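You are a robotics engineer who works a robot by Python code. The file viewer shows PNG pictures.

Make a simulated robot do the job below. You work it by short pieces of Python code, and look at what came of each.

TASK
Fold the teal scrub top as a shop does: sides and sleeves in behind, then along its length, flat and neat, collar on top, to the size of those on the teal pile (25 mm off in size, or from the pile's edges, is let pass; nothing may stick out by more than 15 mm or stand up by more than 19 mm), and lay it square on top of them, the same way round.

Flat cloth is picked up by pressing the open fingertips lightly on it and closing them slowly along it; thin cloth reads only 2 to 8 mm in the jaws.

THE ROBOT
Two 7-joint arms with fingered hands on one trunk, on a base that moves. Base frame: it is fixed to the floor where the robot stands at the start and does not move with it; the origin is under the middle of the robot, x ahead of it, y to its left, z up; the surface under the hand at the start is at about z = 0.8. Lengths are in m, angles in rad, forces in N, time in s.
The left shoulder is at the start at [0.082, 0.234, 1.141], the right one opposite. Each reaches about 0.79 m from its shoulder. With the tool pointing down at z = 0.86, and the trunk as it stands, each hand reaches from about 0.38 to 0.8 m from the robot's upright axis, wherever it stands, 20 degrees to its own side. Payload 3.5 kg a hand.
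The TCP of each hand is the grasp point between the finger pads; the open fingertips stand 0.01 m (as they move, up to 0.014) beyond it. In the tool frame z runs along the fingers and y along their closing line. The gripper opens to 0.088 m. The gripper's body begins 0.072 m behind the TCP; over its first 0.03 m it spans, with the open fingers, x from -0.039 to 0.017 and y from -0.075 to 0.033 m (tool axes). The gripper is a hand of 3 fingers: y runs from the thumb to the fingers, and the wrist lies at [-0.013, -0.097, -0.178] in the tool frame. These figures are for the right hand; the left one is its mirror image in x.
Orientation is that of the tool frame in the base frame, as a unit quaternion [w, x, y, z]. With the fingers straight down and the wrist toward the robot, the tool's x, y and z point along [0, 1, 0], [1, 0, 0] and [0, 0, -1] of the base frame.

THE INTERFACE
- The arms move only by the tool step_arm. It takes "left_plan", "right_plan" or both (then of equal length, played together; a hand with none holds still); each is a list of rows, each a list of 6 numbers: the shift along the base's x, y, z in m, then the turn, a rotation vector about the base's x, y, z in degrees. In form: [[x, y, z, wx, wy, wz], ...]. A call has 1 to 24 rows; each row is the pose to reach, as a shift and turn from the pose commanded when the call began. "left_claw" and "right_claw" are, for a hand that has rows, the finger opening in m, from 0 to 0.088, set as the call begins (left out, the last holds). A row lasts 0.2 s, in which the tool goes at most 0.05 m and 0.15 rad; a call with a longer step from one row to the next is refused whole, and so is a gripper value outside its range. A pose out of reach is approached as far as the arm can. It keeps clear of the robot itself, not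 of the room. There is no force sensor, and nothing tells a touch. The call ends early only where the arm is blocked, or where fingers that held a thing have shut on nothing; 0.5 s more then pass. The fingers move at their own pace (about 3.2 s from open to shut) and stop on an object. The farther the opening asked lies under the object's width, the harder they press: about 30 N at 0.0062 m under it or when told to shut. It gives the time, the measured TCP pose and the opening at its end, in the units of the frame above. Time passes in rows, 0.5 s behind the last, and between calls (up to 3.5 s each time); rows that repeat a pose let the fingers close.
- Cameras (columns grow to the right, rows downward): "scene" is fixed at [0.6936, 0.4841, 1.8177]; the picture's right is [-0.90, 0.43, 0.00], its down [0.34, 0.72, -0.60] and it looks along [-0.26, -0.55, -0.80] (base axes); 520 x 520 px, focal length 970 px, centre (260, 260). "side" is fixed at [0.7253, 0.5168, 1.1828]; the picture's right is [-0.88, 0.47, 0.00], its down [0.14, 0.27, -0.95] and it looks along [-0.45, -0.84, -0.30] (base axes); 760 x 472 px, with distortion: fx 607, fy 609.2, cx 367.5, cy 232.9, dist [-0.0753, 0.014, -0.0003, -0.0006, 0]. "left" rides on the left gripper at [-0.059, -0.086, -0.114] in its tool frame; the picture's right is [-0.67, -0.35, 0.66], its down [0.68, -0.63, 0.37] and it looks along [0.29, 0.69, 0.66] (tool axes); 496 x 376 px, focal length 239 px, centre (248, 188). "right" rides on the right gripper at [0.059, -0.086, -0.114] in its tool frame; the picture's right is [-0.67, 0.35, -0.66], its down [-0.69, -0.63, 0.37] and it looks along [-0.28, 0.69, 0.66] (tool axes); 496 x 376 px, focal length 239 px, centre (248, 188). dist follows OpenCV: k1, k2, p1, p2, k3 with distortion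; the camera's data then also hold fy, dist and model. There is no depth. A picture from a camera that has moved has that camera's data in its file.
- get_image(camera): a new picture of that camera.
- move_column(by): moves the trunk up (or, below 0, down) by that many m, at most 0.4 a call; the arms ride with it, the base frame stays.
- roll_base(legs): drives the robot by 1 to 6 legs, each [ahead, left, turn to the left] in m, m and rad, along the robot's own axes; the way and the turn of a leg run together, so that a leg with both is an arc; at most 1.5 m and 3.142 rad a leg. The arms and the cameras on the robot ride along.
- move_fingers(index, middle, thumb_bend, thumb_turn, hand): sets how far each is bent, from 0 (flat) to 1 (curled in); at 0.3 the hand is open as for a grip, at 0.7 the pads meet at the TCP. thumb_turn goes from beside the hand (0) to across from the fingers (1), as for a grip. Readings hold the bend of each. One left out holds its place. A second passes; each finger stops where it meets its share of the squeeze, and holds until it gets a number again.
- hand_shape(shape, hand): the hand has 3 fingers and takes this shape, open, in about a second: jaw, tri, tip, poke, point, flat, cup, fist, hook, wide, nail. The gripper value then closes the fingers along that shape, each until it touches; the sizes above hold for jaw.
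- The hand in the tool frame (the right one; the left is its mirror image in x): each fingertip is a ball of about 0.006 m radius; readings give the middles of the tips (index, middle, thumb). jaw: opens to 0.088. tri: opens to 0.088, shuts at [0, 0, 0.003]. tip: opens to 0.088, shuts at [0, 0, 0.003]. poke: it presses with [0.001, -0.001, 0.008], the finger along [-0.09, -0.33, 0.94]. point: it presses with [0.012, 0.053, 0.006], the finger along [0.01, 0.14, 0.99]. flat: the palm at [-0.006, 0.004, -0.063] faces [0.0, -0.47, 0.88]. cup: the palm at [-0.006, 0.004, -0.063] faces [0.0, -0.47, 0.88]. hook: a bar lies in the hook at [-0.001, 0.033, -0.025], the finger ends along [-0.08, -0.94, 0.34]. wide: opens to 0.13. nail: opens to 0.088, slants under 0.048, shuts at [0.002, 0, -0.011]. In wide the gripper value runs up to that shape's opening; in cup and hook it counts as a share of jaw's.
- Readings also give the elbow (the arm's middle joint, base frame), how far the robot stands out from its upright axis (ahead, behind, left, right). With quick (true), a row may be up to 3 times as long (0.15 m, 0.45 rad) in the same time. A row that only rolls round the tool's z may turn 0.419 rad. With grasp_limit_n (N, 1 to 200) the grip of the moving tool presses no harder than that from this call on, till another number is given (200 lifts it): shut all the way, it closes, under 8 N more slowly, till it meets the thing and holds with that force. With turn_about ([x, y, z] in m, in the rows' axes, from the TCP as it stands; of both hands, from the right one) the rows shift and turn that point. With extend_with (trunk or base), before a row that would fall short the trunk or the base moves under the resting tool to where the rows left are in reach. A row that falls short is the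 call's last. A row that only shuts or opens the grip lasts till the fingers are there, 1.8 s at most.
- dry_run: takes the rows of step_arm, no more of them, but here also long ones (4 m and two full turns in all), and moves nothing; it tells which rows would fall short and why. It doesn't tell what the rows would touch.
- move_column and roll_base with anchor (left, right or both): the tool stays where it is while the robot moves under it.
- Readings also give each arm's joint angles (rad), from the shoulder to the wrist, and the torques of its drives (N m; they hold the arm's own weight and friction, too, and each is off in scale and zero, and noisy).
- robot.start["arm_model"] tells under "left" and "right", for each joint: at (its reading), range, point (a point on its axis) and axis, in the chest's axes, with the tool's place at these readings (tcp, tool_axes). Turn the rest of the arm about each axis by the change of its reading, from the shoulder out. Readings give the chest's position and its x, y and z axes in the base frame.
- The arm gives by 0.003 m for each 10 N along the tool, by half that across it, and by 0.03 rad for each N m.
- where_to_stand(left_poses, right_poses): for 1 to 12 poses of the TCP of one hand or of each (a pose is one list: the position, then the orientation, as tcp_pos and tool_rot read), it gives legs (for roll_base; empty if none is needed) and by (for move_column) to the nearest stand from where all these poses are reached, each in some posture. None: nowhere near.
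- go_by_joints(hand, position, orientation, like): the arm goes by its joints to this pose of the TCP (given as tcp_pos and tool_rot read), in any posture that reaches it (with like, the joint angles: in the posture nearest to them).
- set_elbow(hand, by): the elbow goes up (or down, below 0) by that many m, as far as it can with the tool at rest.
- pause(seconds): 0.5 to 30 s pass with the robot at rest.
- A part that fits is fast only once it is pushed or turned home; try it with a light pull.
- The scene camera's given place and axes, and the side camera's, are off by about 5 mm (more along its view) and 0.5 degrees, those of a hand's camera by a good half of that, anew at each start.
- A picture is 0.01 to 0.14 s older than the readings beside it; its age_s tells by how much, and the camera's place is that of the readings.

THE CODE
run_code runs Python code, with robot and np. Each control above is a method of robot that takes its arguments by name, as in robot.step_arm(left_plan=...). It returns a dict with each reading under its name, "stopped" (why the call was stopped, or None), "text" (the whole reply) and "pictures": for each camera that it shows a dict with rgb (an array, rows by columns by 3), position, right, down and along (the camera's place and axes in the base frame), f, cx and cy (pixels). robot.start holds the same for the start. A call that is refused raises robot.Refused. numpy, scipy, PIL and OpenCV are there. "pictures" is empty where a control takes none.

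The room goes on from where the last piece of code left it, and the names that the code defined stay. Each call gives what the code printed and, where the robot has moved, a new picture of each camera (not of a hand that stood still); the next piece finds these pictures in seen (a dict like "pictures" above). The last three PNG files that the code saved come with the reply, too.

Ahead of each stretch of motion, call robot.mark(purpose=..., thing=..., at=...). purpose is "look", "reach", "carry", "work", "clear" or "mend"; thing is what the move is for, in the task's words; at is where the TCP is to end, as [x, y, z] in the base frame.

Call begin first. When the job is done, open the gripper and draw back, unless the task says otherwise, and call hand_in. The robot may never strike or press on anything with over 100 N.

Request:
begin()

```text
The code runs in /workdir/runs/start0.
clock: 0.0
left_tcp_pos: [0.3828, 0.1316, 1.0692]
left_tool_rot: [-0.001, 0.709, 0.705, 0.002]
left_width: 0.0878
left_shape: jaw
left_bend: [0.3, 0.3, 0.3, 0.97]
left_fingertips: [[-0.0054, 0.0486, 0.0022], [0.009, 0.0501, 0.0029], [-0.0002, -0.0499, 0.0011]]
left_joint angles: [1.714, 1.19, -0.949, 2.487, 2.11, -2.133, 2.381]
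left_joint torques: [8.61, 2.09, 4.13, -2.32, -0.15, -0.15, 0.0]
left_elbow: [0.3, 0.43, 1.216]
right_tcp_pos: [0.4862, -0.2998, 1.0169]
right_tool_rot: [-0.001, 0.707, 0.707, -0.001]
right_width: 0.0876
right_shape: jaw
right_bend: [0.3, 0.3, 0.3, 0.97]
right_fingertips: [[0.0042, 0.0491, 0.0026], [-0.0094, 0.0494, 0.0033], [-0.0007, -0.0499, 0.0013]]
right_joint angles: [0.752, 1.147, -0.106, 2.154, 1.752, -2.101, 1.477]
right_joint torques: [8.04, 8.24, 5.75, 0.57, -0.21, 0.0, -0.05]
right_elbow: [0.22, -0.49, 1.044]
trunk travel left (down, up): [-0.206, 0.248]
robot x, y, heading: [-0.0, 0.0023, -0.002]
stands out: [0.55, 0.23, 0.5, 0.57]
chest position: [0.0226, -0.0006, 1.1282]
chest axes: [[0.9861, 0.0001, -0.166], [0.0, 1.0, 0.0005], [0.166, -0.0005, 0.9861]]
at 0 s; pictures: scene, right, left, side
```

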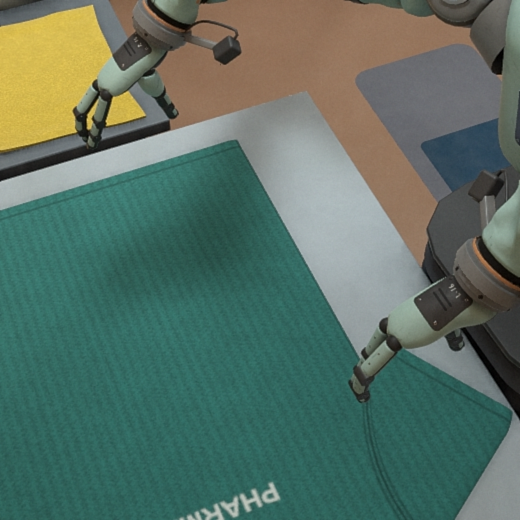

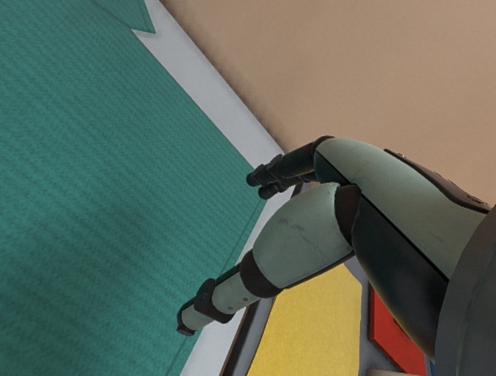

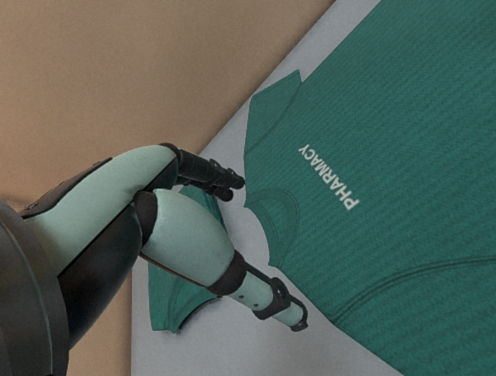

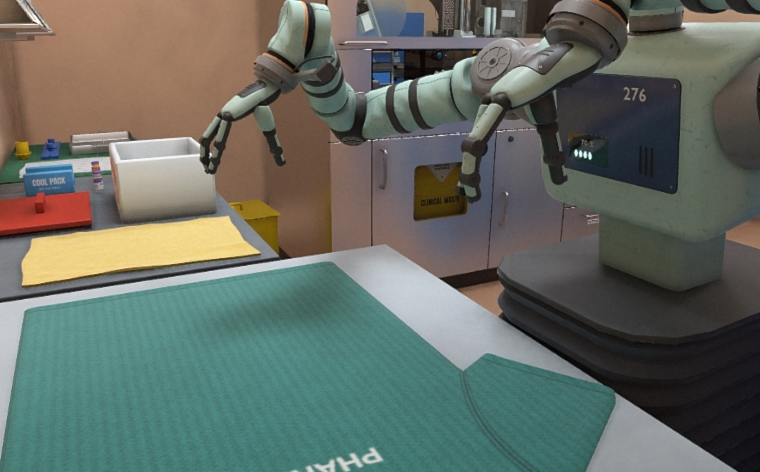

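```python
import numpy as np, cv2, os, json
from PIL import Image
print(os.getcwd())
S=robot.start
print(S.keys())
for k,p in S['pictures'].items():
    print(k,{a:(b if a!='rgb' else b.shape) for a,b in p.items()})
print(S['arm_model'])
for k in ['left','right','scene','side']:
    im=S['pictures'][k]['rgb']
    Image.fromarray(im).resize((im.shape[1]*2,im.shape[0]*2),Image.LANCZOS).save(f's_{k}.png')
```

```text
/workdir/runs/start0
dict_keys(['stopped', 'text', 'clock', 'left_tcp_pos', 'left_tool_rot', 'left_width', 'left_shape', 'left_bend', 'left_fingertips', 'left_joint angles', 'left_joint torques', 'left_elbow', 'right_tcp_pos', 'right_tool_rot', 'right_width', 'right_shape', 'right_bend', 'right_fingertips', 'right_joint angles', 'right_joint torques', 'right_elbow', 'trunk travel left (down, up)', 'robot x, y, heading', 'stands out', 'chest position', 'chest axes', 'pictures', 'arm_model'])
scene {'position': array([0.6936, 0.4841, 1.8177]), 'right': array([-0.9021,  0.4315,  0.    ]), 'down': array([ 0.3436,  0.7184, -0.6048]), 'along': array([-0.261 , -0.5456, -0.7963]), 'f': 970.3, 'cx': 260.0, 'cy': 260.0, 'age_s': 0.084, 'rgb': (520, 520, 3)}
right {'position': array([ 0.4013, -0.2412,  1.1316]), 'right': array([ 0.3496, -0.6704,  0.6545]), 'down': array([-0.6303, -0.6851, -0.3651]), 'along': array([ 0.6933, -0.2849, -0.662 ]), 'f': 239.0, 'cx': 248.0, 'cy': 188.0, 'age_s': 0.085, 'rgb': (376, 496, 3)}
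left {'position': array([0.2968, 0.0721, 1.184 ]), 'right': array([-0.3499, -0.6662, -0.6585]), 'down': array([-0.6253,  0.6896, -0.3654]), 'along': array([ 0.6975,  0.2838, -0.658 ]), 'f': 239.0, 'cx': 248.0, 'cy': 188.0, 'age_s': 0.104, 'rgb': (376, 496, 3)}
side {'position': array([0.7253, 0.5168, 1.1828]), 'right': array([-0.8837,  0.4681,  0.    ]), 'down': array([ 0.1418,  0.2677, -0.953 ]), 'along': array([-0.4461, -0.8422, -0.3029]), 'f': 607.0, 'cx': 367.5, 'cy': 232.9, 'fy': 609.2, 'dist': array([-0.0753,  0.014 , -0.0003, -0.0006,  0.    ]), 'model': 'radial', 'age_s': 0.085, 'rgb': (472, 760, 3)}
{'left': {'at': [1.71391, 1.19119, -0.94911, 2.4864, 2.1101, -2.13209, 2.38063], 'range': [[-1.15192, 2.96706], [-0.40143, 2.56563], [-2.56563, 2.56563], [0.03491, 2.51327], [-2.86234, 2.86234], [-2.86234, 2.86234], [-3.00197, 3.00197]], 'point': [[0.0365, 0.1736, 0.0007], [0.0561, 0.2343, 0.0225], [0.1122, 0.299, 0.0511], [0.2588, 0.4303, 0.132], [0.2673, 0.3371, 0.1529], [0.2356, 0.1455, 0.1619], [0.2757, 0.1454, 0.1243]], 'axis': [[0.0008, -0.9555, -0.295], [-0.1454, -0.292, 0.9453], [-0.6212, -0.7167, -0.317], [0.5666, -0.1314, -0.8134], [0.1627, 0.9856, -0.0459], [-0.7707, 0.6305, -0.0922], [-0.7297, 0.0012, 0.6838]], 'slides': [False, False, False, False, False, False, False], 'tcp': [0.3615, 0.1327, 0.0032], 'tool_axes': [[0.004, 1.0, 0.0025], [0.9852, -0.0044, 0.1712], [0.1713, 0.0018, -0.9852]]}, 'right': {'at': [0.75154, 1.14616, -0.10612, 2.15374, 1.75196, -2.1012, 1.47585], 'range': [[-1.15192, 2.96706], [-0.40143, 2.56563], [-2.56563, 2.56563], [0.03491, 2.51327], [-2.86234, 2.86234], [-2.86234, 2.86234], [-3.00197, 3.00197]], 'point': [[0.0364, -0.1724, 0.0009], [0.05, -0.2382, 0.0061], [0.0909, -0.3158, -0.0156], [0.209, -0.4896, -0.0495], [0.2689, -0.4439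, 0.0098], [0.3469, -0.3113, 0.1287], [0.3868, -0.3113, 0.0909]], 'axis': [[-0.001, -0.9552, 0.296], [-0.7287, -0.202, -0.6543], [0.4532, -0.8586, -0.2396], [-0.4333, -0.4471, 0.7825], [0.4009, 0.6821, 0.6116], [0.9556, -0.0821, 0.283], [0.7268, -0.0006, -0.6869]], 'slides': [False, False, False, False, False, False, False], 'tcp': [0.4721, -0.2987, -0.0304], 'tool_axes': [[0.0002, 1.0, -0.0006], [0.986, -0.0001, 0.167], [0.167, -0.0006, -0.986]]}}
at 0 s; pictures: s_right.png, s_scene.png, s_side.png
```

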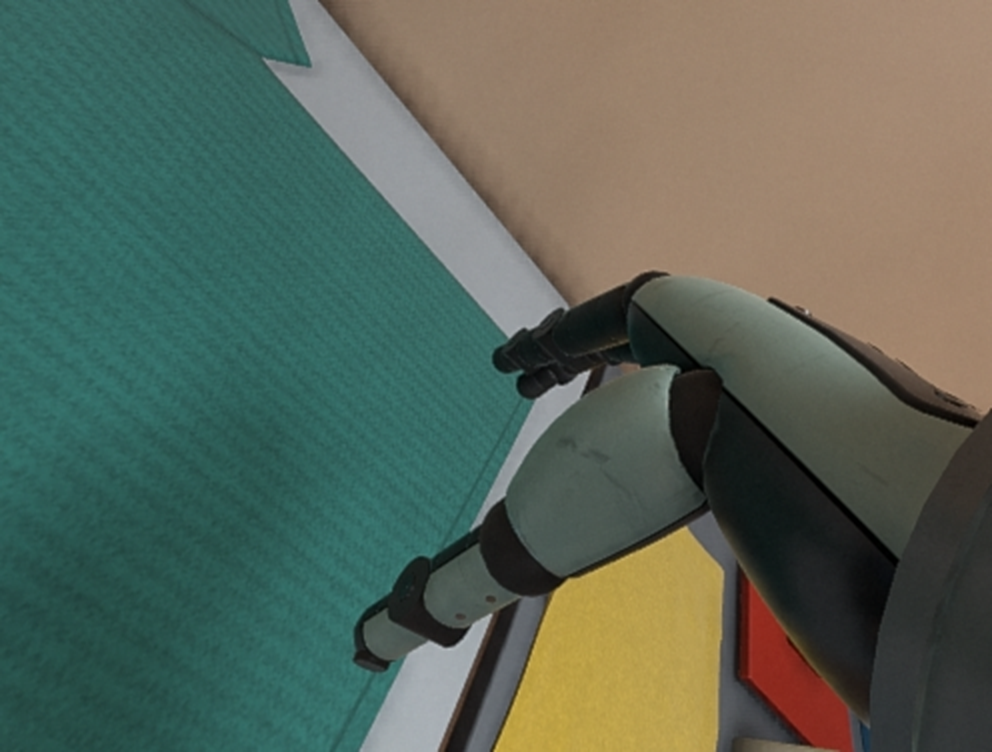

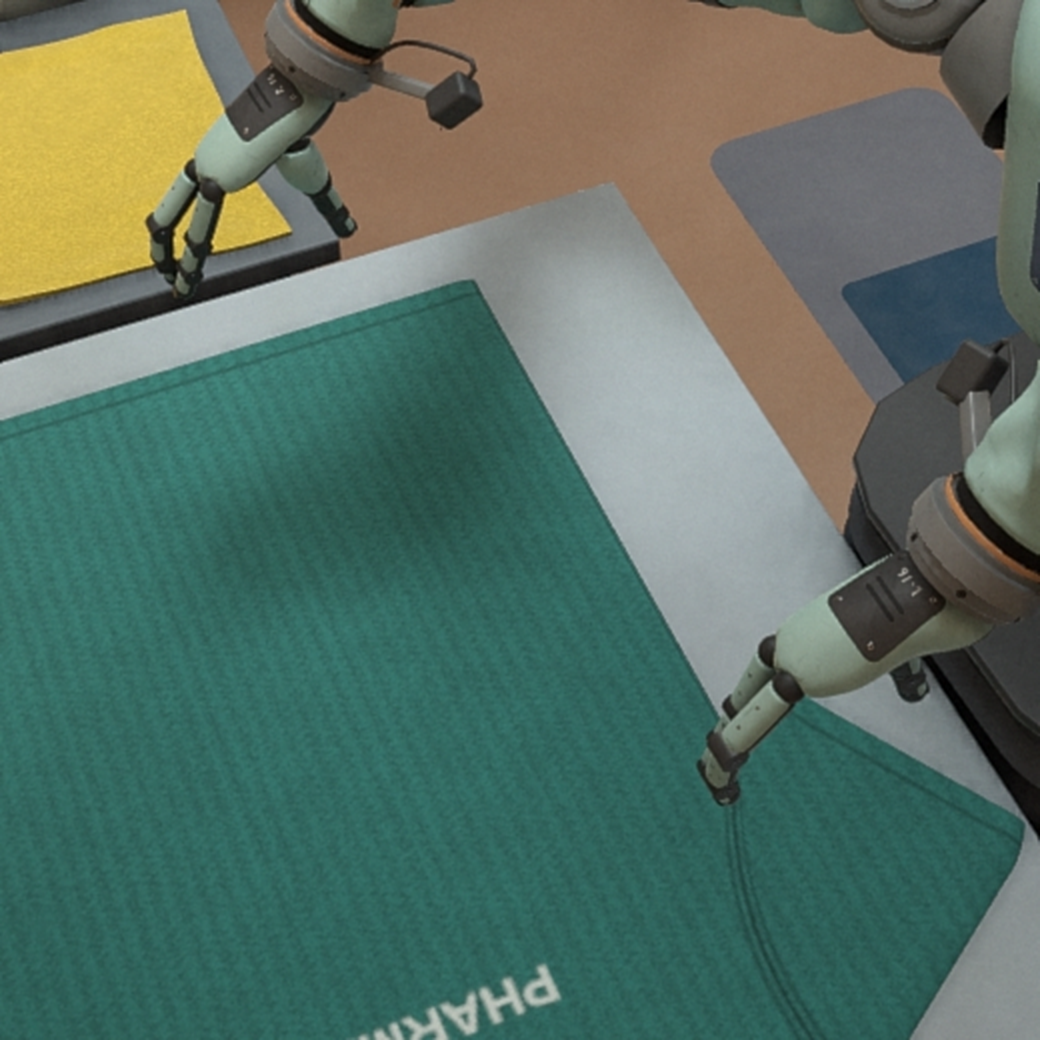

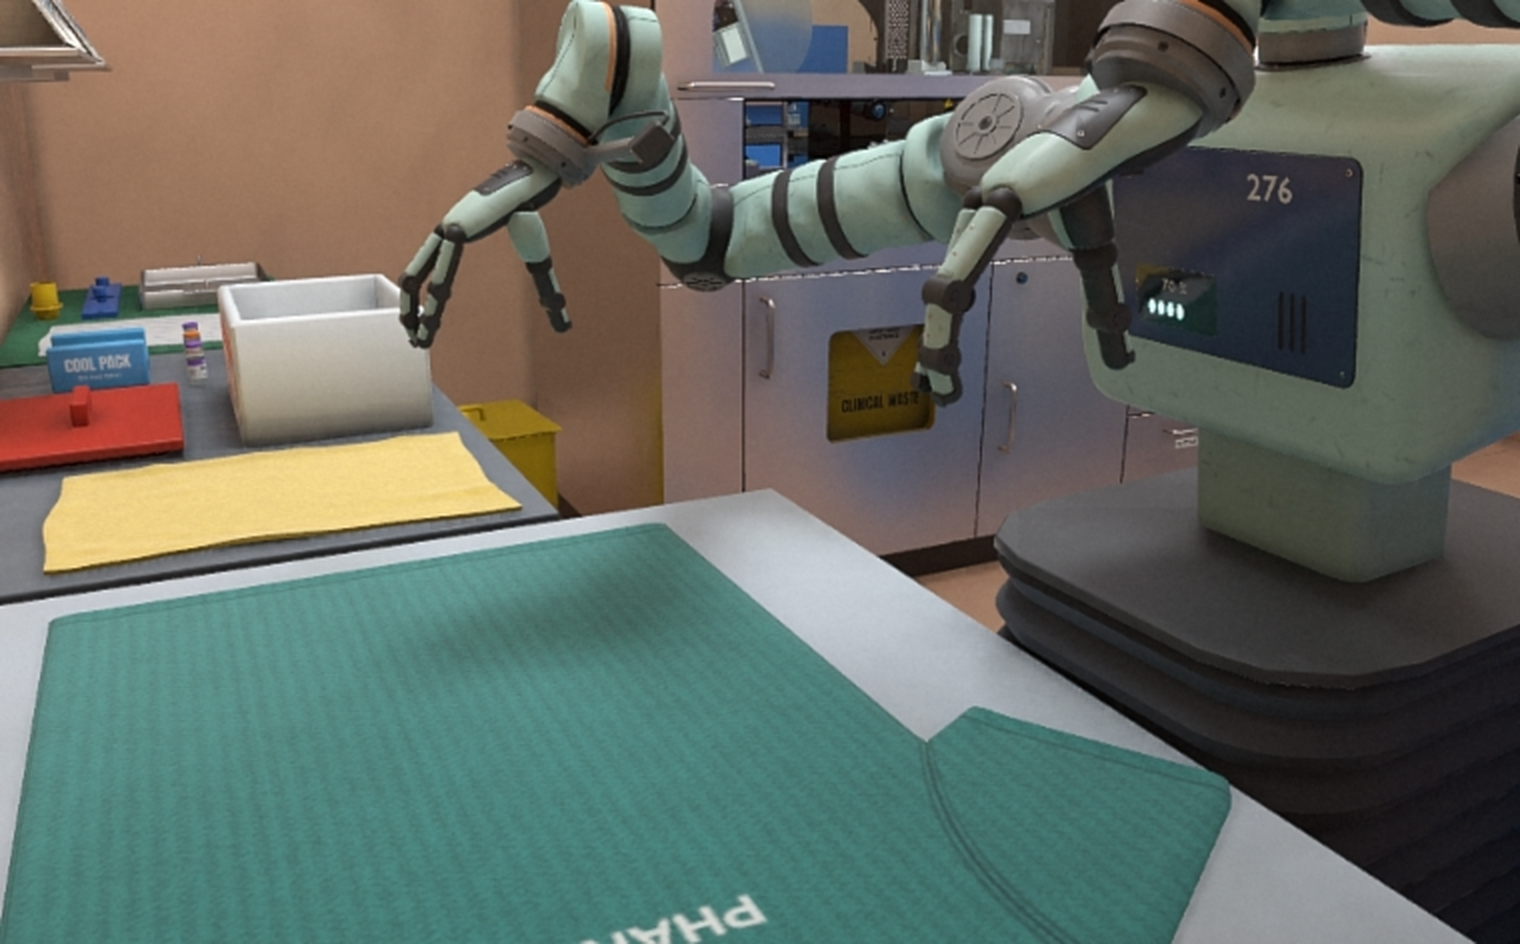

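```python
def proj(p,P):
    P=np.asarray(P,float); d=P-p['position']
    x=d@p['right']; y=d@p['down']; z=d@p['along']
    x=x/z; y=y/z
    if 'dist' in p:
        k1,k2,p1,p2,k3=p['dist']; r2=x*x+y*y
        rad=1+k1*r2+k2*r2**2+k3*r2**3
        x,y=x*rad+2*p1*x*y+p2*(r2+2*x*x), y*rad+p1*(r2+2*y*y)+2*p2*x*y
    return np.stack([p['f']*x+p['cx'],p.get('fy',p['f'])*y+p['cy']],-1),z
def ray(p,uv):
    u,v=uv
    x=(u-p['cx'])/p['f']; y=(v-p['cy'])/p.get('fy',p['f'])
    if 'dist' in p:
        K=np.array([[p['f'],0,p['cx']],[0,p['fy'],p['cy']],[0,0,1]])
        x,y=cv2.undistortPoints(np.array([[[u,v]]],float),K,np.array(p['dist'])).ravel()
    d=x*p['right']+y*p['down']+p['along']
    return p['position'],d/np.linalg.norm(d)
def hit(p,uv,z=0.8):
    o,d=ray(p,uv); return o+d*(z-o[2])/d[2]
def tri(obs):
    A=np.zeros((3,3));b=np.zeros(3);R=[]
    for p,uv in obs:
        o,d=ray(p,uv);M=np.eye(3)-np.outer(d,d);A+=M;b+=M@o;R.append((o,M))
    X=np.linalg.solve(A,b)
    return X,[np.linalg.norm(M@(X-o)) for o,M in R]
def ortho(p,z=0.8,xr=(0.15,1.15),yr=(-0.6,0.9),res=0.001,grid=True):
    # picture: up = +x, left = +y
    xs=np.arange(xr[1],xr[0],-res); ys=np.arange(yr[1],yr[0],-res)
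    X,Y=np.meshgrid(xs,ys,indexing='ij')
    uv,zz=proj(p,np.stack([X,Y,np.full_like(X,z)],-1))
    uv[zz<0.01]=-10
    if 'dist' in p:
        d=np.stack([X,Y,np.full_like(X,z)],-1)-p['position']
        bad=np.hypot(d@p['right'],d@p['down'])/np.maximum(zz,1e-3)>1.0
        uv[bad]=-10
    im=cv2.remap(p['rgb'],uv[...,0].astype(np.float32),uv[...,1].astype(np.float32),cv2.INTER_CUBIC)
    if grid:
        ov=im.copy()
        for x in np.arange(np.ceil(xr[0]*20)/20,xr[1],0.05):
            r=int(round((xr[1]-x)/res)); cv2.line(ov,(0,r),(im.shape[1],r),(255,255,0),1)
        for y in np.arange(np.ceil(yr[0]*20)/20,yr[1],0.05):
            c=int(round((yr[1]-y)/res)); cv2.line(ov,(c,0),(c,im.shape[0]),(255,255,0),1)
        im=cv2.addWeighted(ov,0.25,im,0.75,0)
        for x in np.arange(np.ceil(xr[0]*20)/20,xr[1],0.05):
            r=int(round((xr[1]-x)/res)); cv2.putText(im,f'{x:.2f}',(2,r-2),0,0.4,(255,255,255),1)
        for y in np.arange(np.ceil(yr[0]*20)/20,yr[1],0.05):
            c=int(round((yr[1]-y)/res)); cv2.putText(im,f'{y:.2f}',(c+1,12),0,0.35,(255,255,255),1)
    return im
def save(im,n): Image.fromarray(im).save(n)
P0=S['pictures']
print('near hem',tri([(P0['scene'],(237,140)),(P0['side'],(333,262))]))
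print('table corner',tri([(P0['scene'],(306.5,91)),(P0['side'],(385.5,244.5))]))
print('sleeve tip',tri([(P0['scene'],(512,411)),(P0['side'],(615,390))]))
print('P',tri([(P0['scene'],(273,482)),(P0['side'],(373,447.5))]))
save(ortho(P0['left']),'o_left.png')
a=ortho(P0['side']);b=ortho(P0['scene']);c=ortho(P0['right'])
save(a,'o_side.png');save(c,'o_right.png');
```

```text
near hem (array([ 0.29570982, -0.4267742 ,  0.79859515]), [np.float64(0.0006504214779777089), np.float64(0.000650421477977785)])
table corner (array([ 0.15526137, -0.4797956 ,  0.79385901]), [np.float64(0.0013253230378982087), np.float64(0.0013253230378982705)])
sleeve tip (array([0.18821489, 0.11658453, 0.79966954]), [np.float64(0.00041325987413509403), np.float64(0.00041325987413517334)])
P (array([0.48312632, 0.07452513, 0.79989977]), [np.float64(0.0014863268458297399), np.float64(0.0014863268458297375)])
at 0 s; pictures: o_left.png, o_side.png, o_right.png
```

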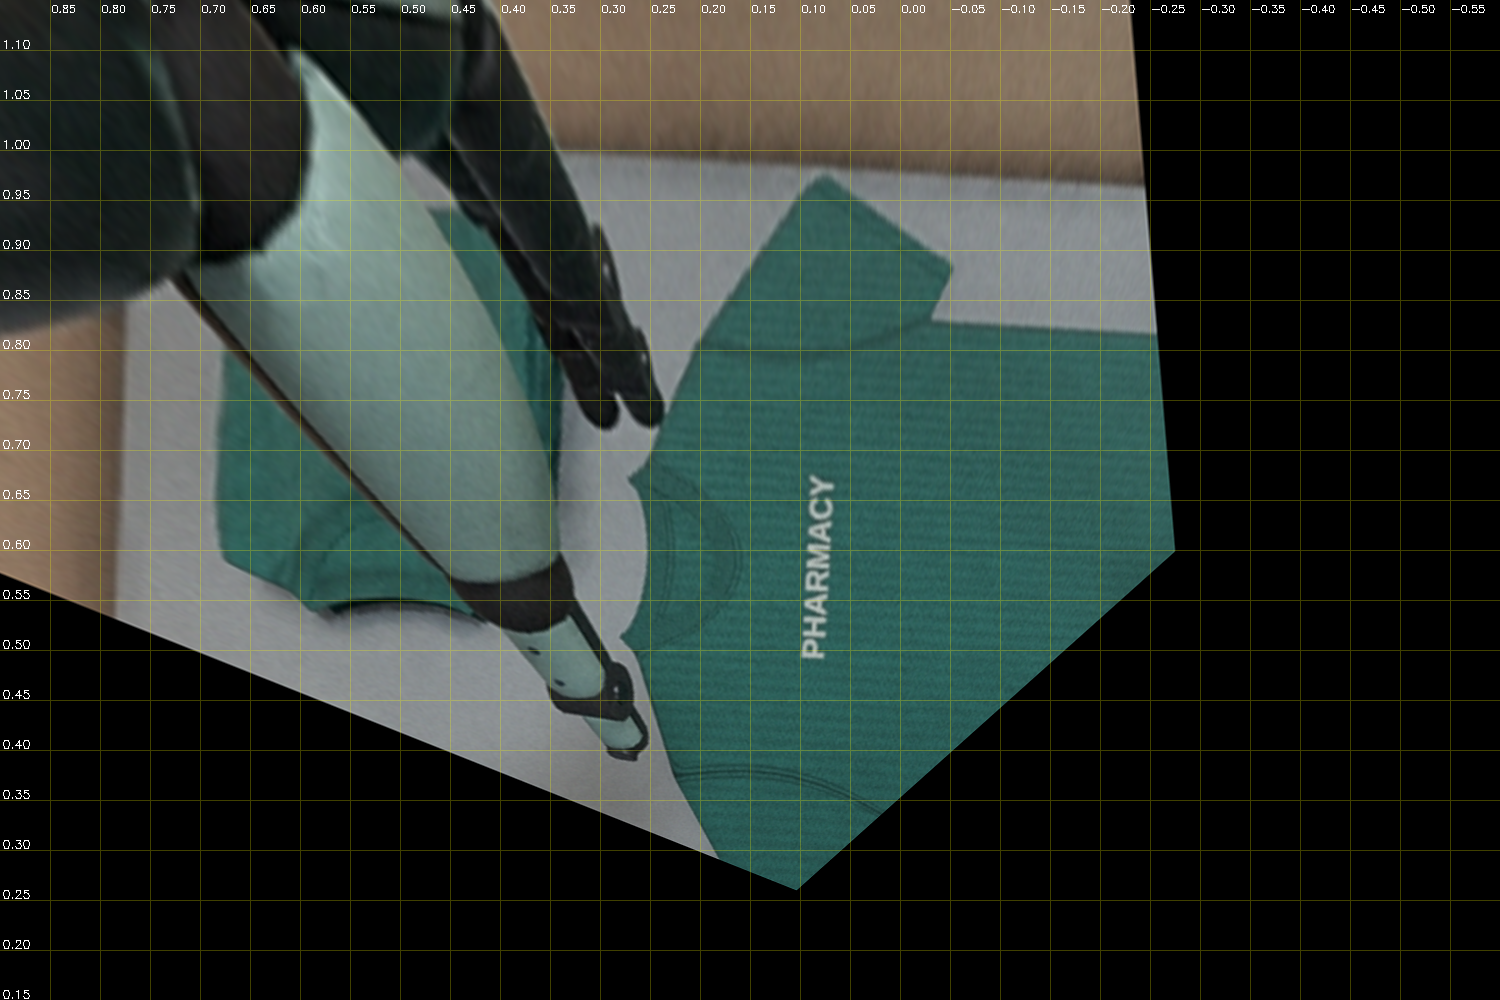

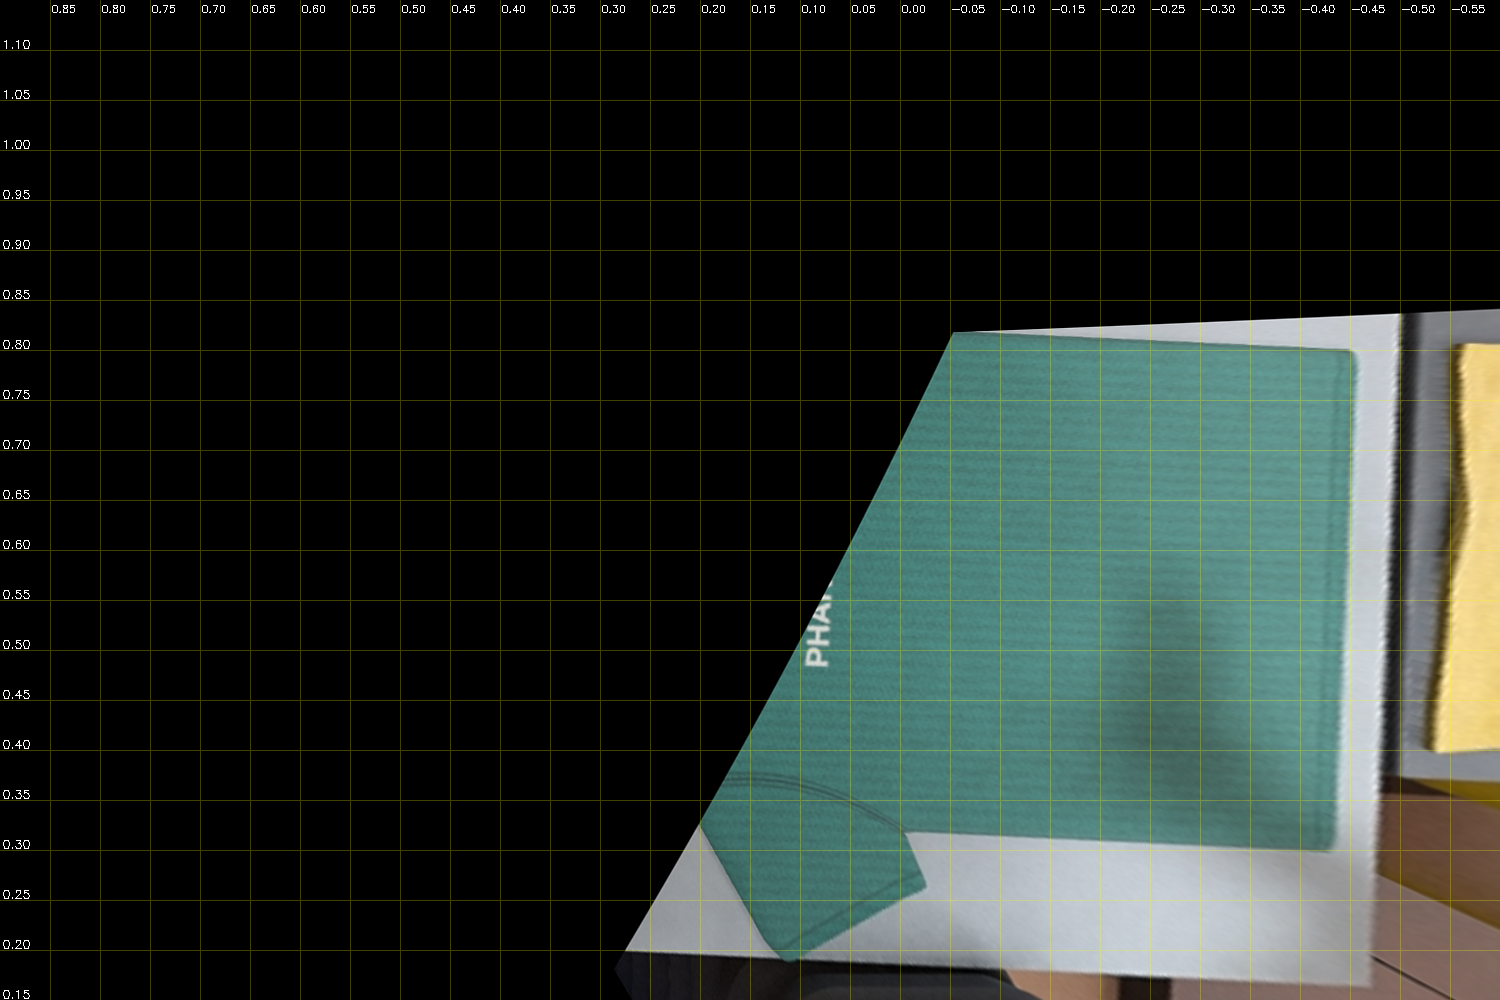

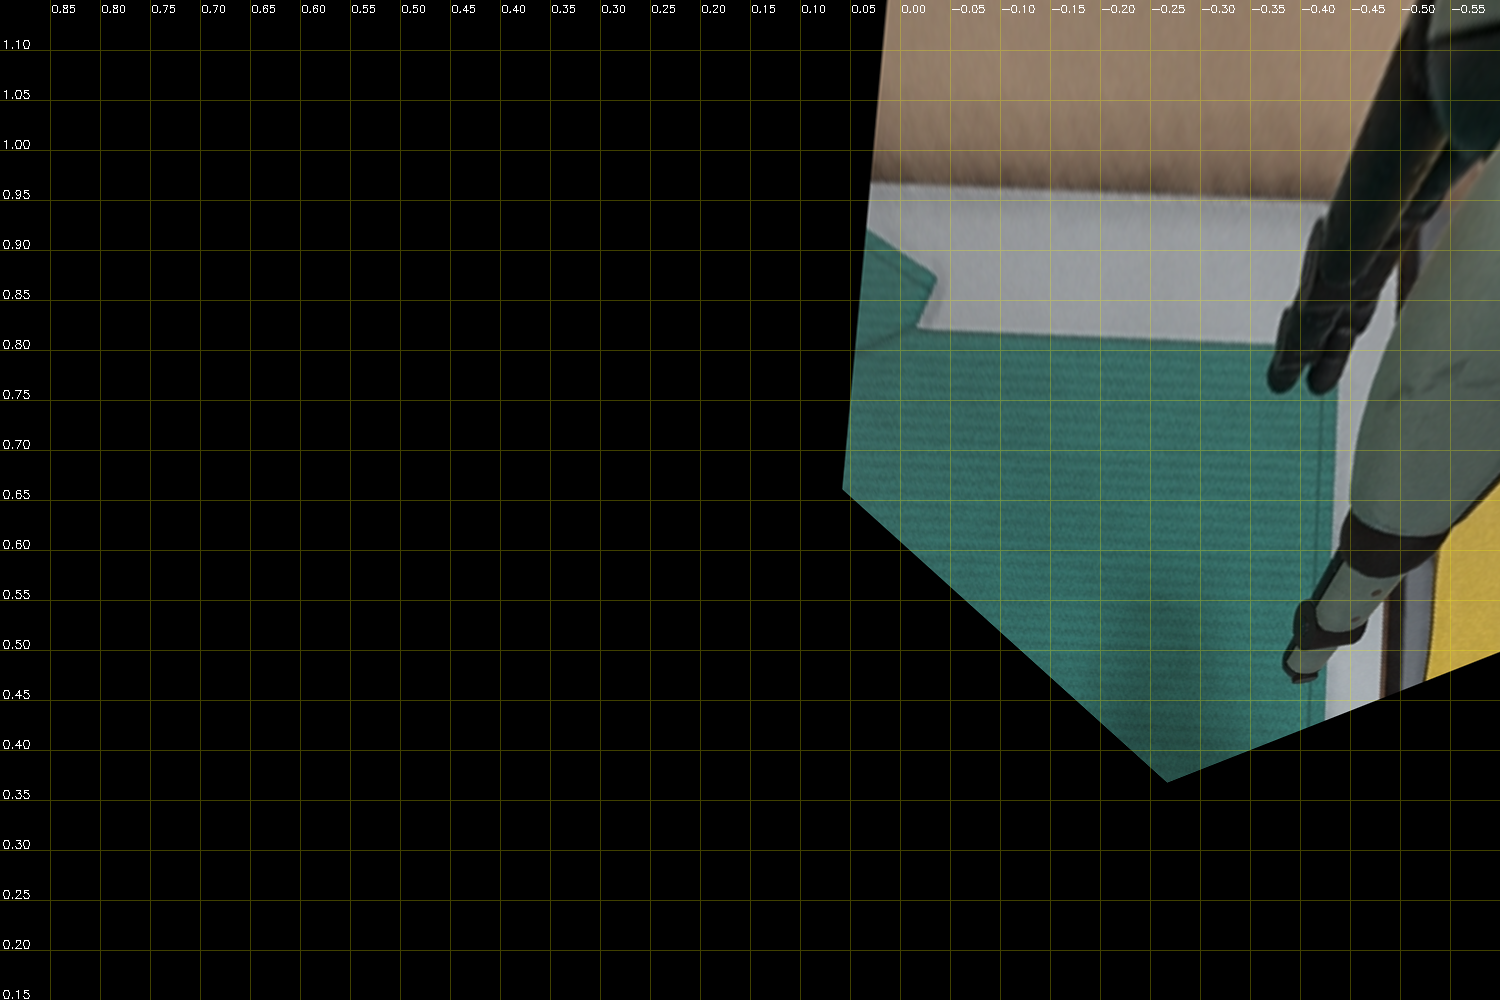

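View /workdir/runs/start0/s_left.png

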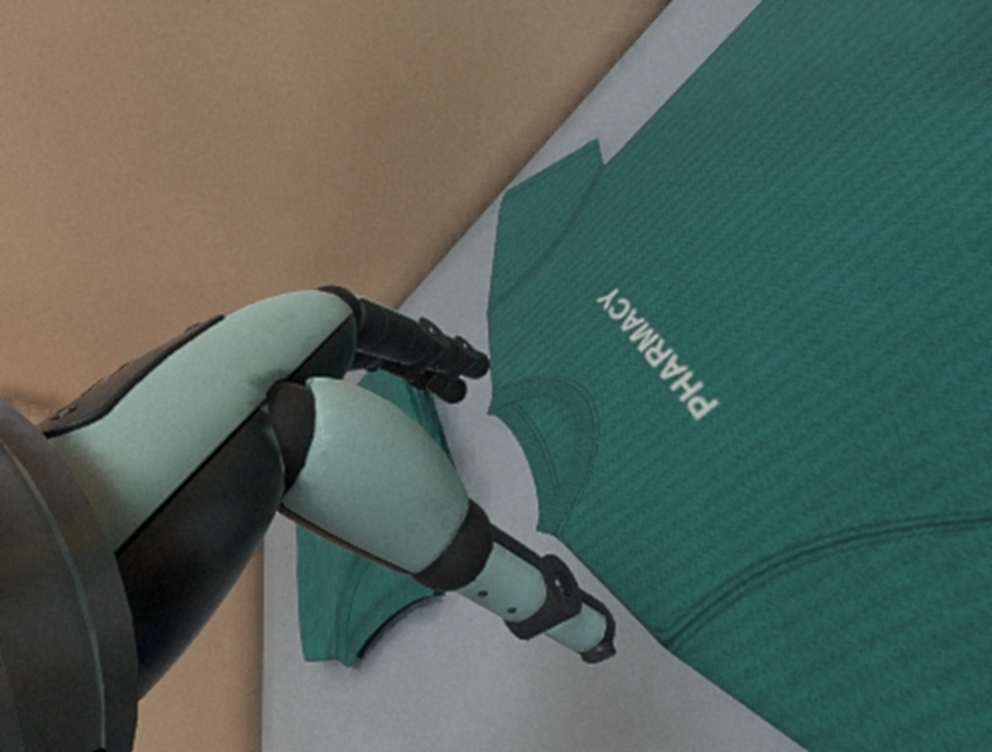

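```python
from scipy.spatial.transform import Rotation as Rot
R0=np.array([[0,1,0],[1,0,0],[0,0,-1.]]).T
def Rm(yaw=0,pitch=0,roll=0):
    # yaw about z; pitch>0: fingertips point forward (wrist back); roll about the forward axis
    return Rot.from_euler('z',yaw,degrees=True).as_matrix()@Rot.from_euler('y',-pitch,degrees=True).as_matrix()@Rot.from_euler('x',roll,degrees=True).as_matrix()@R0
def quat(R):
    q=Rot.from_matrix(R).as_quat(); return [q[3],q[0],q[1],q[2]]
def q2R(q): return Rot.from_quat([q[1],q[2],q[3],q[0]]).as_matrix()
def pose(p,R): return [float(v) for v in list(p)+quat(R)]
def wts(L=None,Rr=None):
    kw={}
    if L: kw['left_poses']=[pose(*a) for a in L]
    if Rr: kw['right_poses']=[pose(*a) for a in Rr]
    r=robot.where_to_stand(**kw); return r['text']
print('near',wts([((0.24,0.10,0.81),Rm()),((0.62,0.08,0.82),Rm())],[((0.32,-0.40,0.81),Rm()),((0.5,-0.41,0.82),Rm())]))
print('far',wts([((0.90,0.07,0.81),Rm()),((0.55,0.08,0.82),Rm())],[((0.78,-0.42,0.81),Rm()),((0.62,-0.41,0.82),Rm())]))
print('far2',wts([((0.82,0.15,0.81),Rm())],[((0.78,-0.42,0.81),Rm())]))
print('far3',wts([((0.90,0.07,0.81),Rm(0,20))],[((0.78,-0.42,0.81),Rm())]))
print('carry',wts([((0.45,-0.08,0.81),Rm(90))],[((0.70,-0.08,0.81),Rm(90))]))
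print('pile',wts([((0.86,0.62,0.86),Rm(0))],[((0.86,0.38,0.86),Rm(0))]))
```

```text
near legs: [[0.0, -0.075, 0.0]]
by: 0.1
far legs: None
by: None
far2 legs: [[0.075, -0.15, 0.0]]
by: -0.1
far3 legs: [[0.075, -0.15, 0.0]]
by: -0.1
carry legs: [[0.075, -0.225, 0.0], [0.0, 0.0, 0.524]]
by: -0.1
pile legs: None
by: None
at 0 s; pictures: scene, side
```

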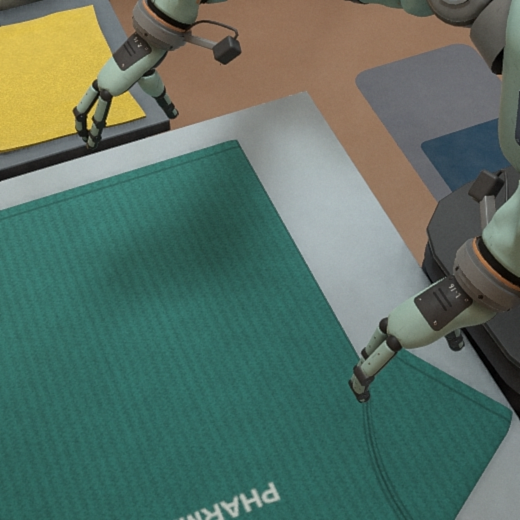

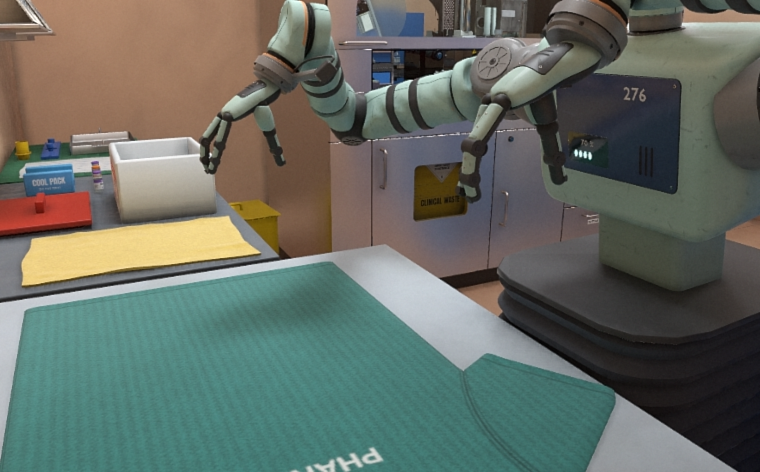

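```python
from scipy.optimize import least_squares
AM=S['arm_model']
def fk(h,q,chest=None,full=False):
    m=AM[h]; Rr=np.eye(3); t=np.zeros(3); pts=[]
    for i in range(7):
        a=np.array(m['axis'][i]);a=a/np.linalg.norm(a);p=np.array(m['point'][i])
        pts.append(Rr@p+t)
        Ri=Rot.from_rotvec(a*(q[i]-m['at'][i])).as_matrix()
        t=Rr@(p-Ri@p)+t; Rr=Rr@Ri
    P=Rr@np.array(m['tcp'])+t; T=Rr@np.array(m['tool_axes']).T
    if chest is not None:
        cp,cR=chest; P=cR@P+cp; T=cR@T; pts=[cR@x+cp for x in pts]
    return (P,T,pts) if full else (P,T)
def chest_of(r): return np.array(r['chest position']),np.array(r['chest axes']).T
def ik(h,P,R,chest,q0=None,w=0.002):
    rg=np.array(AM[h]['range']); q0=np.array(AM[h]['at'] if q0 is None else q0)
    q0=np.clip(q0,rg[:,0]+0.021,rg[:,1]-0.021)
    def f(q):
        p,T=fk(h,q,chest)
        return np.r_[p-P,0.2*Rot.from_matrix(T@R.T).as_rotvec(),w*(q-q0)]
    s=least_squares(f,q0,bounds=(rg[:,0]+0.02,rg[:,1]-0.02))
    e=f(s.x); return s.x,np.linalg.norm(e[:3]),np.degrees(np.linalg.norm(e[3:6])/0.2)
ch0=chest_of(S)
for h in ['left','right']:
    P,T,pts=fk(h,S[h+'_joint angles'],ch0,True);print(h,P,np.round(pts,3))
for z in [0.75,0.8,0.85]:
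    print(z,[np.round(hit(P0['side'],uv,z),3) for uv in [(498,270),(503,278),(640,338),(690,337),(510,257)]])
    print(z,[np.round(hit(P0['scene'],uv,z),3) for uv in [(427,228),(438,202),(430,245),(470,182)]])
im=P0['scene']['rgb'][130:450,380:520]; im=(255*(im/255.)**0.6).astype(np.uint8)
Image.fromarray(im).resize((140*4,320*4),Image.LANCZOS).save('c1.png')
im=P0['side']['rgb'][200:472,460:760]; im=(255*(im/255.)**0.6).astype(np.uint8)
Image.fromarray(im).resize((300*4,272*4),Image.LANCZOS).save('c2.png')
```

```text
left [0.37944688 0.13187637 1.07136003] [[0.059 0.173 1.123]
 [0.082 0.234 1.141]
 [0.142 0.298 1.16 ]
 [0.3   0.429 1.216]
 [0.312 0.336 1.235]
 [0.282 0.145 1.249]
 [0.315 0.145 1.205]]
right [ 0.48312376 -0.29931009  1.02006547] [[ 0.059 -0.173  1.123]
 [ 0.073 -0.239  1.126]
 [ 0.11  -0.316  1.098]
 [ 0.22  -0.49   1.045]
 [ 0.289 -0.445  1.093]
 [ 0.386 -0.312  1.198]
 [ 0.419 -0.312  1.154]]
0.75 [array([-0.027, -0.352,  0.75 ]), array([-0.008, -0.314,  0.75 ]), array([-0.034, -0.018,  0.75 ]), array([-0.106,  0.019,  0.75 ]), array([-0.099, -0.399,  0.75 ])]
0.75 [array([ 0.106, -0.197,  0.75 ]), array([ 0.066, -0.231,  0.75 ]), array([ 0.118, -0.169,  0.75 ]), array([ 0.003, -0.244,  0.75 ])]
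0.8 [array([ 0.059, -0.251,  0.8  ]), array([ 0.076, -0.218,  0.8  ]), array([0.054, 0.044, 0.8  ]), array([-0.01 ,  0.076,  0.8  ]), array([-0.004, -0.293,  0.8  ])]
0.8 [array([ 0.133, -0.165,  0.8  ]), array([ 0.095, -0.198,  0.8  ]), array([ 0.145, -0.138,  0.8  ]), array([ 0.035, -0.21 ,  0.8  ])]
0.85 [array([ 0.146, -0.151,  0.85 ]), array([ 0.161, -0.122,  0.85 ]), array([0.141, 0.106, 0.85 ]), array([0.086, 0.134, 0.85 ]), array([ 0.092, -0.187,  0.85 ])]
0.85 [array([ 0.161, -0.133,  0.85 ]), array([ 0.125, -0.164,  0.85 ]), array([ 0.172, -0.108,  0.85 ]), array([ 0.067, -0.176,  0.85 ])]
at 0 s; pictures: c1.png, c2.png
```

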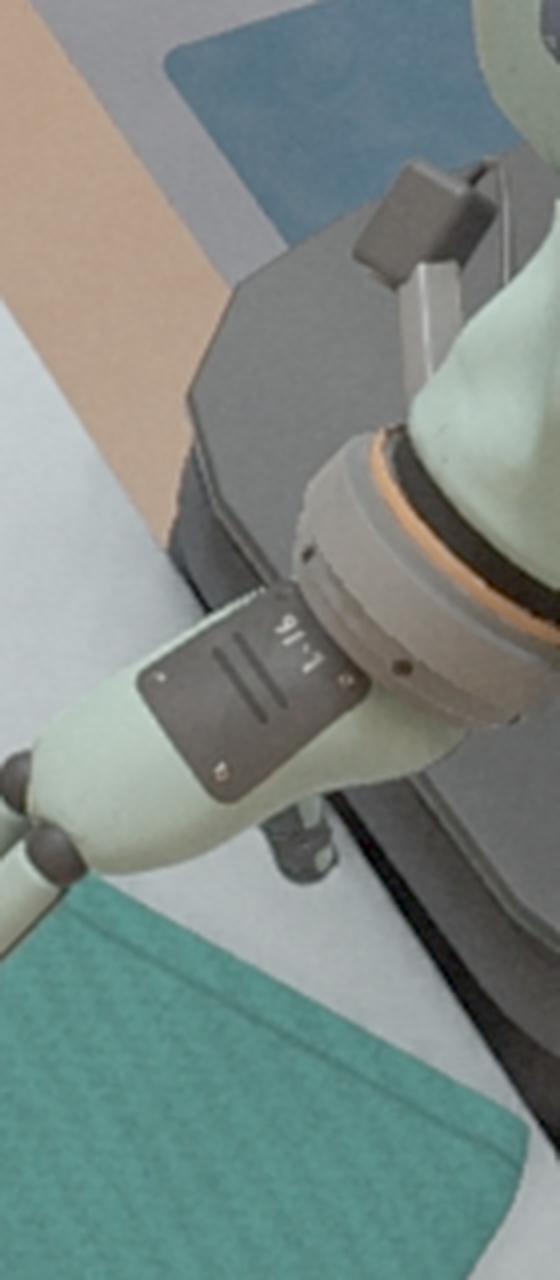

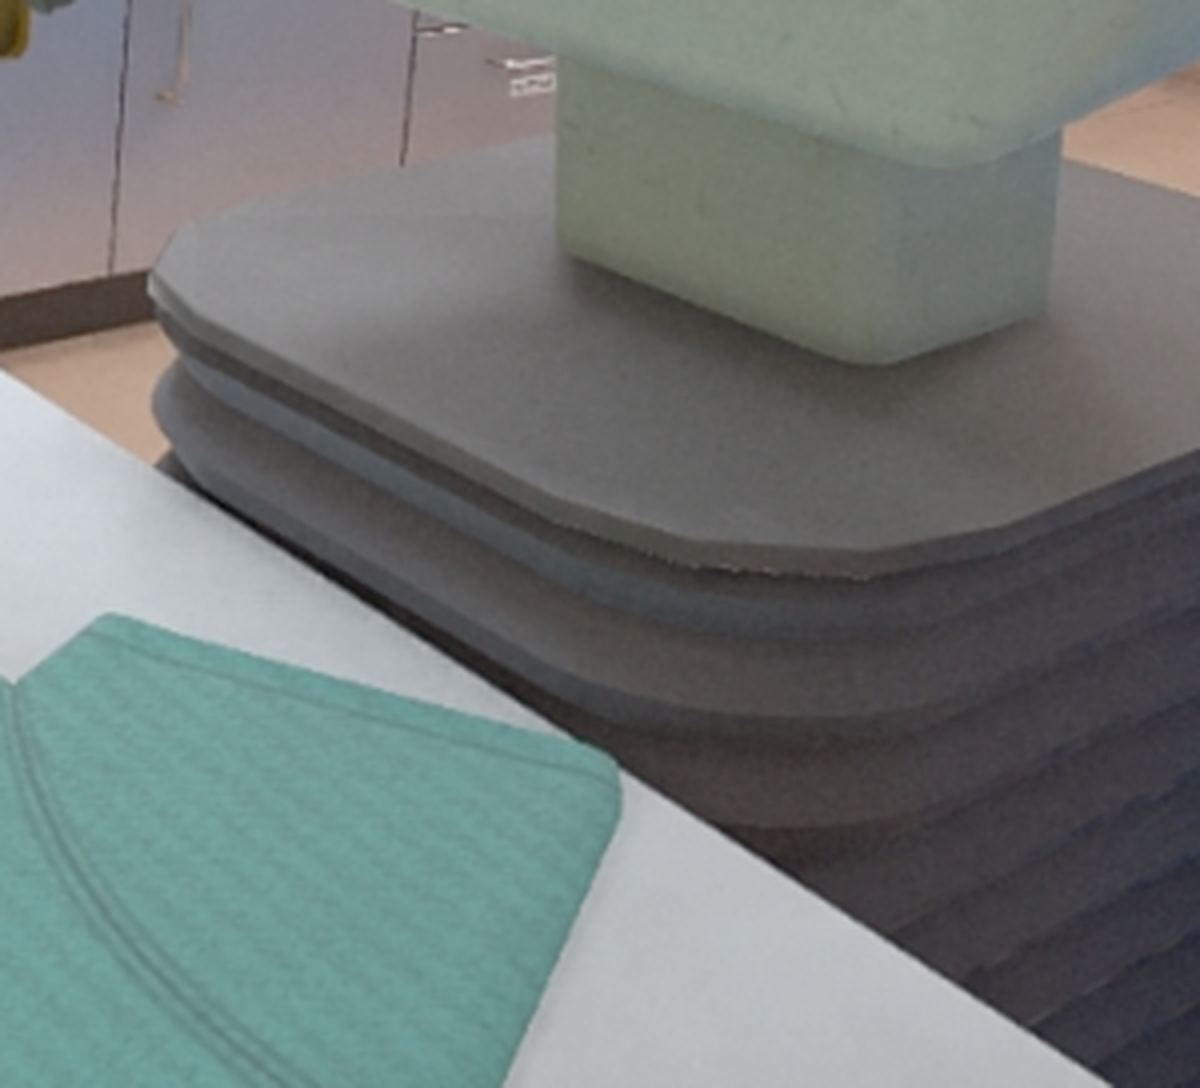

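```python
def rowto(r,h,P,R):
    p=np.array(r[h+'_tcp_pos']);Rc=q2R(r[h+'_tool_rot'])
    return [float(v) for v in np.r_[np.array(P)-p,np.degrees(Rot.from_matrix(R@Rc.T).as_rotvec())]]
for pitch in [0,15,30,45]:
    for x in [0.76,0.79,0.82,0.85,0.88,0.91]:
        print(pitch,x,wts([((x,0.23,0.81),Rm(0,pitch))]).replace('\n',' '))
r=robot.dry_run(left_plan=[rowto(S,'left',(0.80,0.2,0.81),Rm())]);print(r['text'])
r=robot.dry_run(left_plan=[rowto(S,'left',(0.25,0.1,0.81),Rm())]);print(r['text'])
```

```text
0 0.76 legs: [[0.075, 0.0, 0.0]] by: -0.1
0 0.79 legs: [[0.075, 0.0, 0.0], [0.0, 0.0, -0.262]] by: -0.1
0 0.82 legs: [[0.075, 0.0, 0.0], [0.0, 0.0, -0.262]] by: -0.1
0 0.85 legs: [[0.075, 0.0, 0.0], [0.0, 0.0, -0.524]] by: -0.1
0 0.88 legs: [[0.075, 0.0, 0.0], [0.0, 0.0, -0.524]] by: -0.1
0 0.91 legs: [[0.075, 0.0, 0.0], [0.0, 0.0, -0.524]] by: -0.1
15 0.76 legs: [] by: -0.2
15 0.79 legs: [] by: -0.2
15 0.82 legs: [[0.075, 0.0, 0.0]] by: -0.1
15 0.85 legs: [[0.075, 0.0, 0.0], [0.0, 0.0, -0.262]] by: -0.1
15 0.88 legs: [[0.075, 0.0, 0.0], [0.0, 0.0, -0.524]] by: -0.1
15 0.91 legs: [[0.075, 0.0, 0.0], [0.0, 0.0, -0.524]] by: -0.1
30 0.76 legs: [] by: -0.1
30 0.79 legs: [] by: -0.2
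30 0.82 legs: [] by: -0.2
30 0.85 legs: [[0.075, 0.0, 0.0], [0.0, 0.0, -0.262]] by: -0.1
30 0.88 legs: [[0.075, 0.0, 0.0], [0.0, 0.0, -0.262]] by: -0.1
30 0.91 legs: [[0.075, 0.0, 0.0], [0.0, 0.0, -0.524]] by: -0.1
45 0.76 legs: [] by: -0.1
45 0.79 legs: [] by: -0.2
45 0.82 legs: [] by: -0.2
45 0.85 legs: [] by: -0.2
45 0.88 legs: [[0.075, 0.0, 0.0], [0.0, 0.0, -0.262]] by: -0.1
45 0.91 legs: [[0.075, 0.0, 0.0], [0.0, 0.0, -0.524]] by: -0.1
left hand would fall short: row 1 (row 1: the arm is stretched; short by 0.053 m and 0.0 rad; the last pose is in reach with the trunk moved by -0.15 m; with extend_with the robot looks for a place from which the rows are in reach)
left fingertips at the last pose, as now bent (base frame): [[0.848, 0.196, 0.809], [0.849, 0.21, 0.808], [0.749, 0.2, 0.81]]
left hand would fall short: row 1 (row 1: joint 4 at its end (1 is at the shoulder); short by 0.278 m and 0.0 rad; the last pose is in reach with the trunk moved by 0.05 m; with extend_with the robot looks for a place from which the rows are in reach)
left fingertips at the last pose, as now bent (base frame): [[0.298, 0.096, 0.809], [0.299, 0.11, 0.808], [0.199, 0.1, 0.81]]
at 0 s; pictures: scene, side
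```

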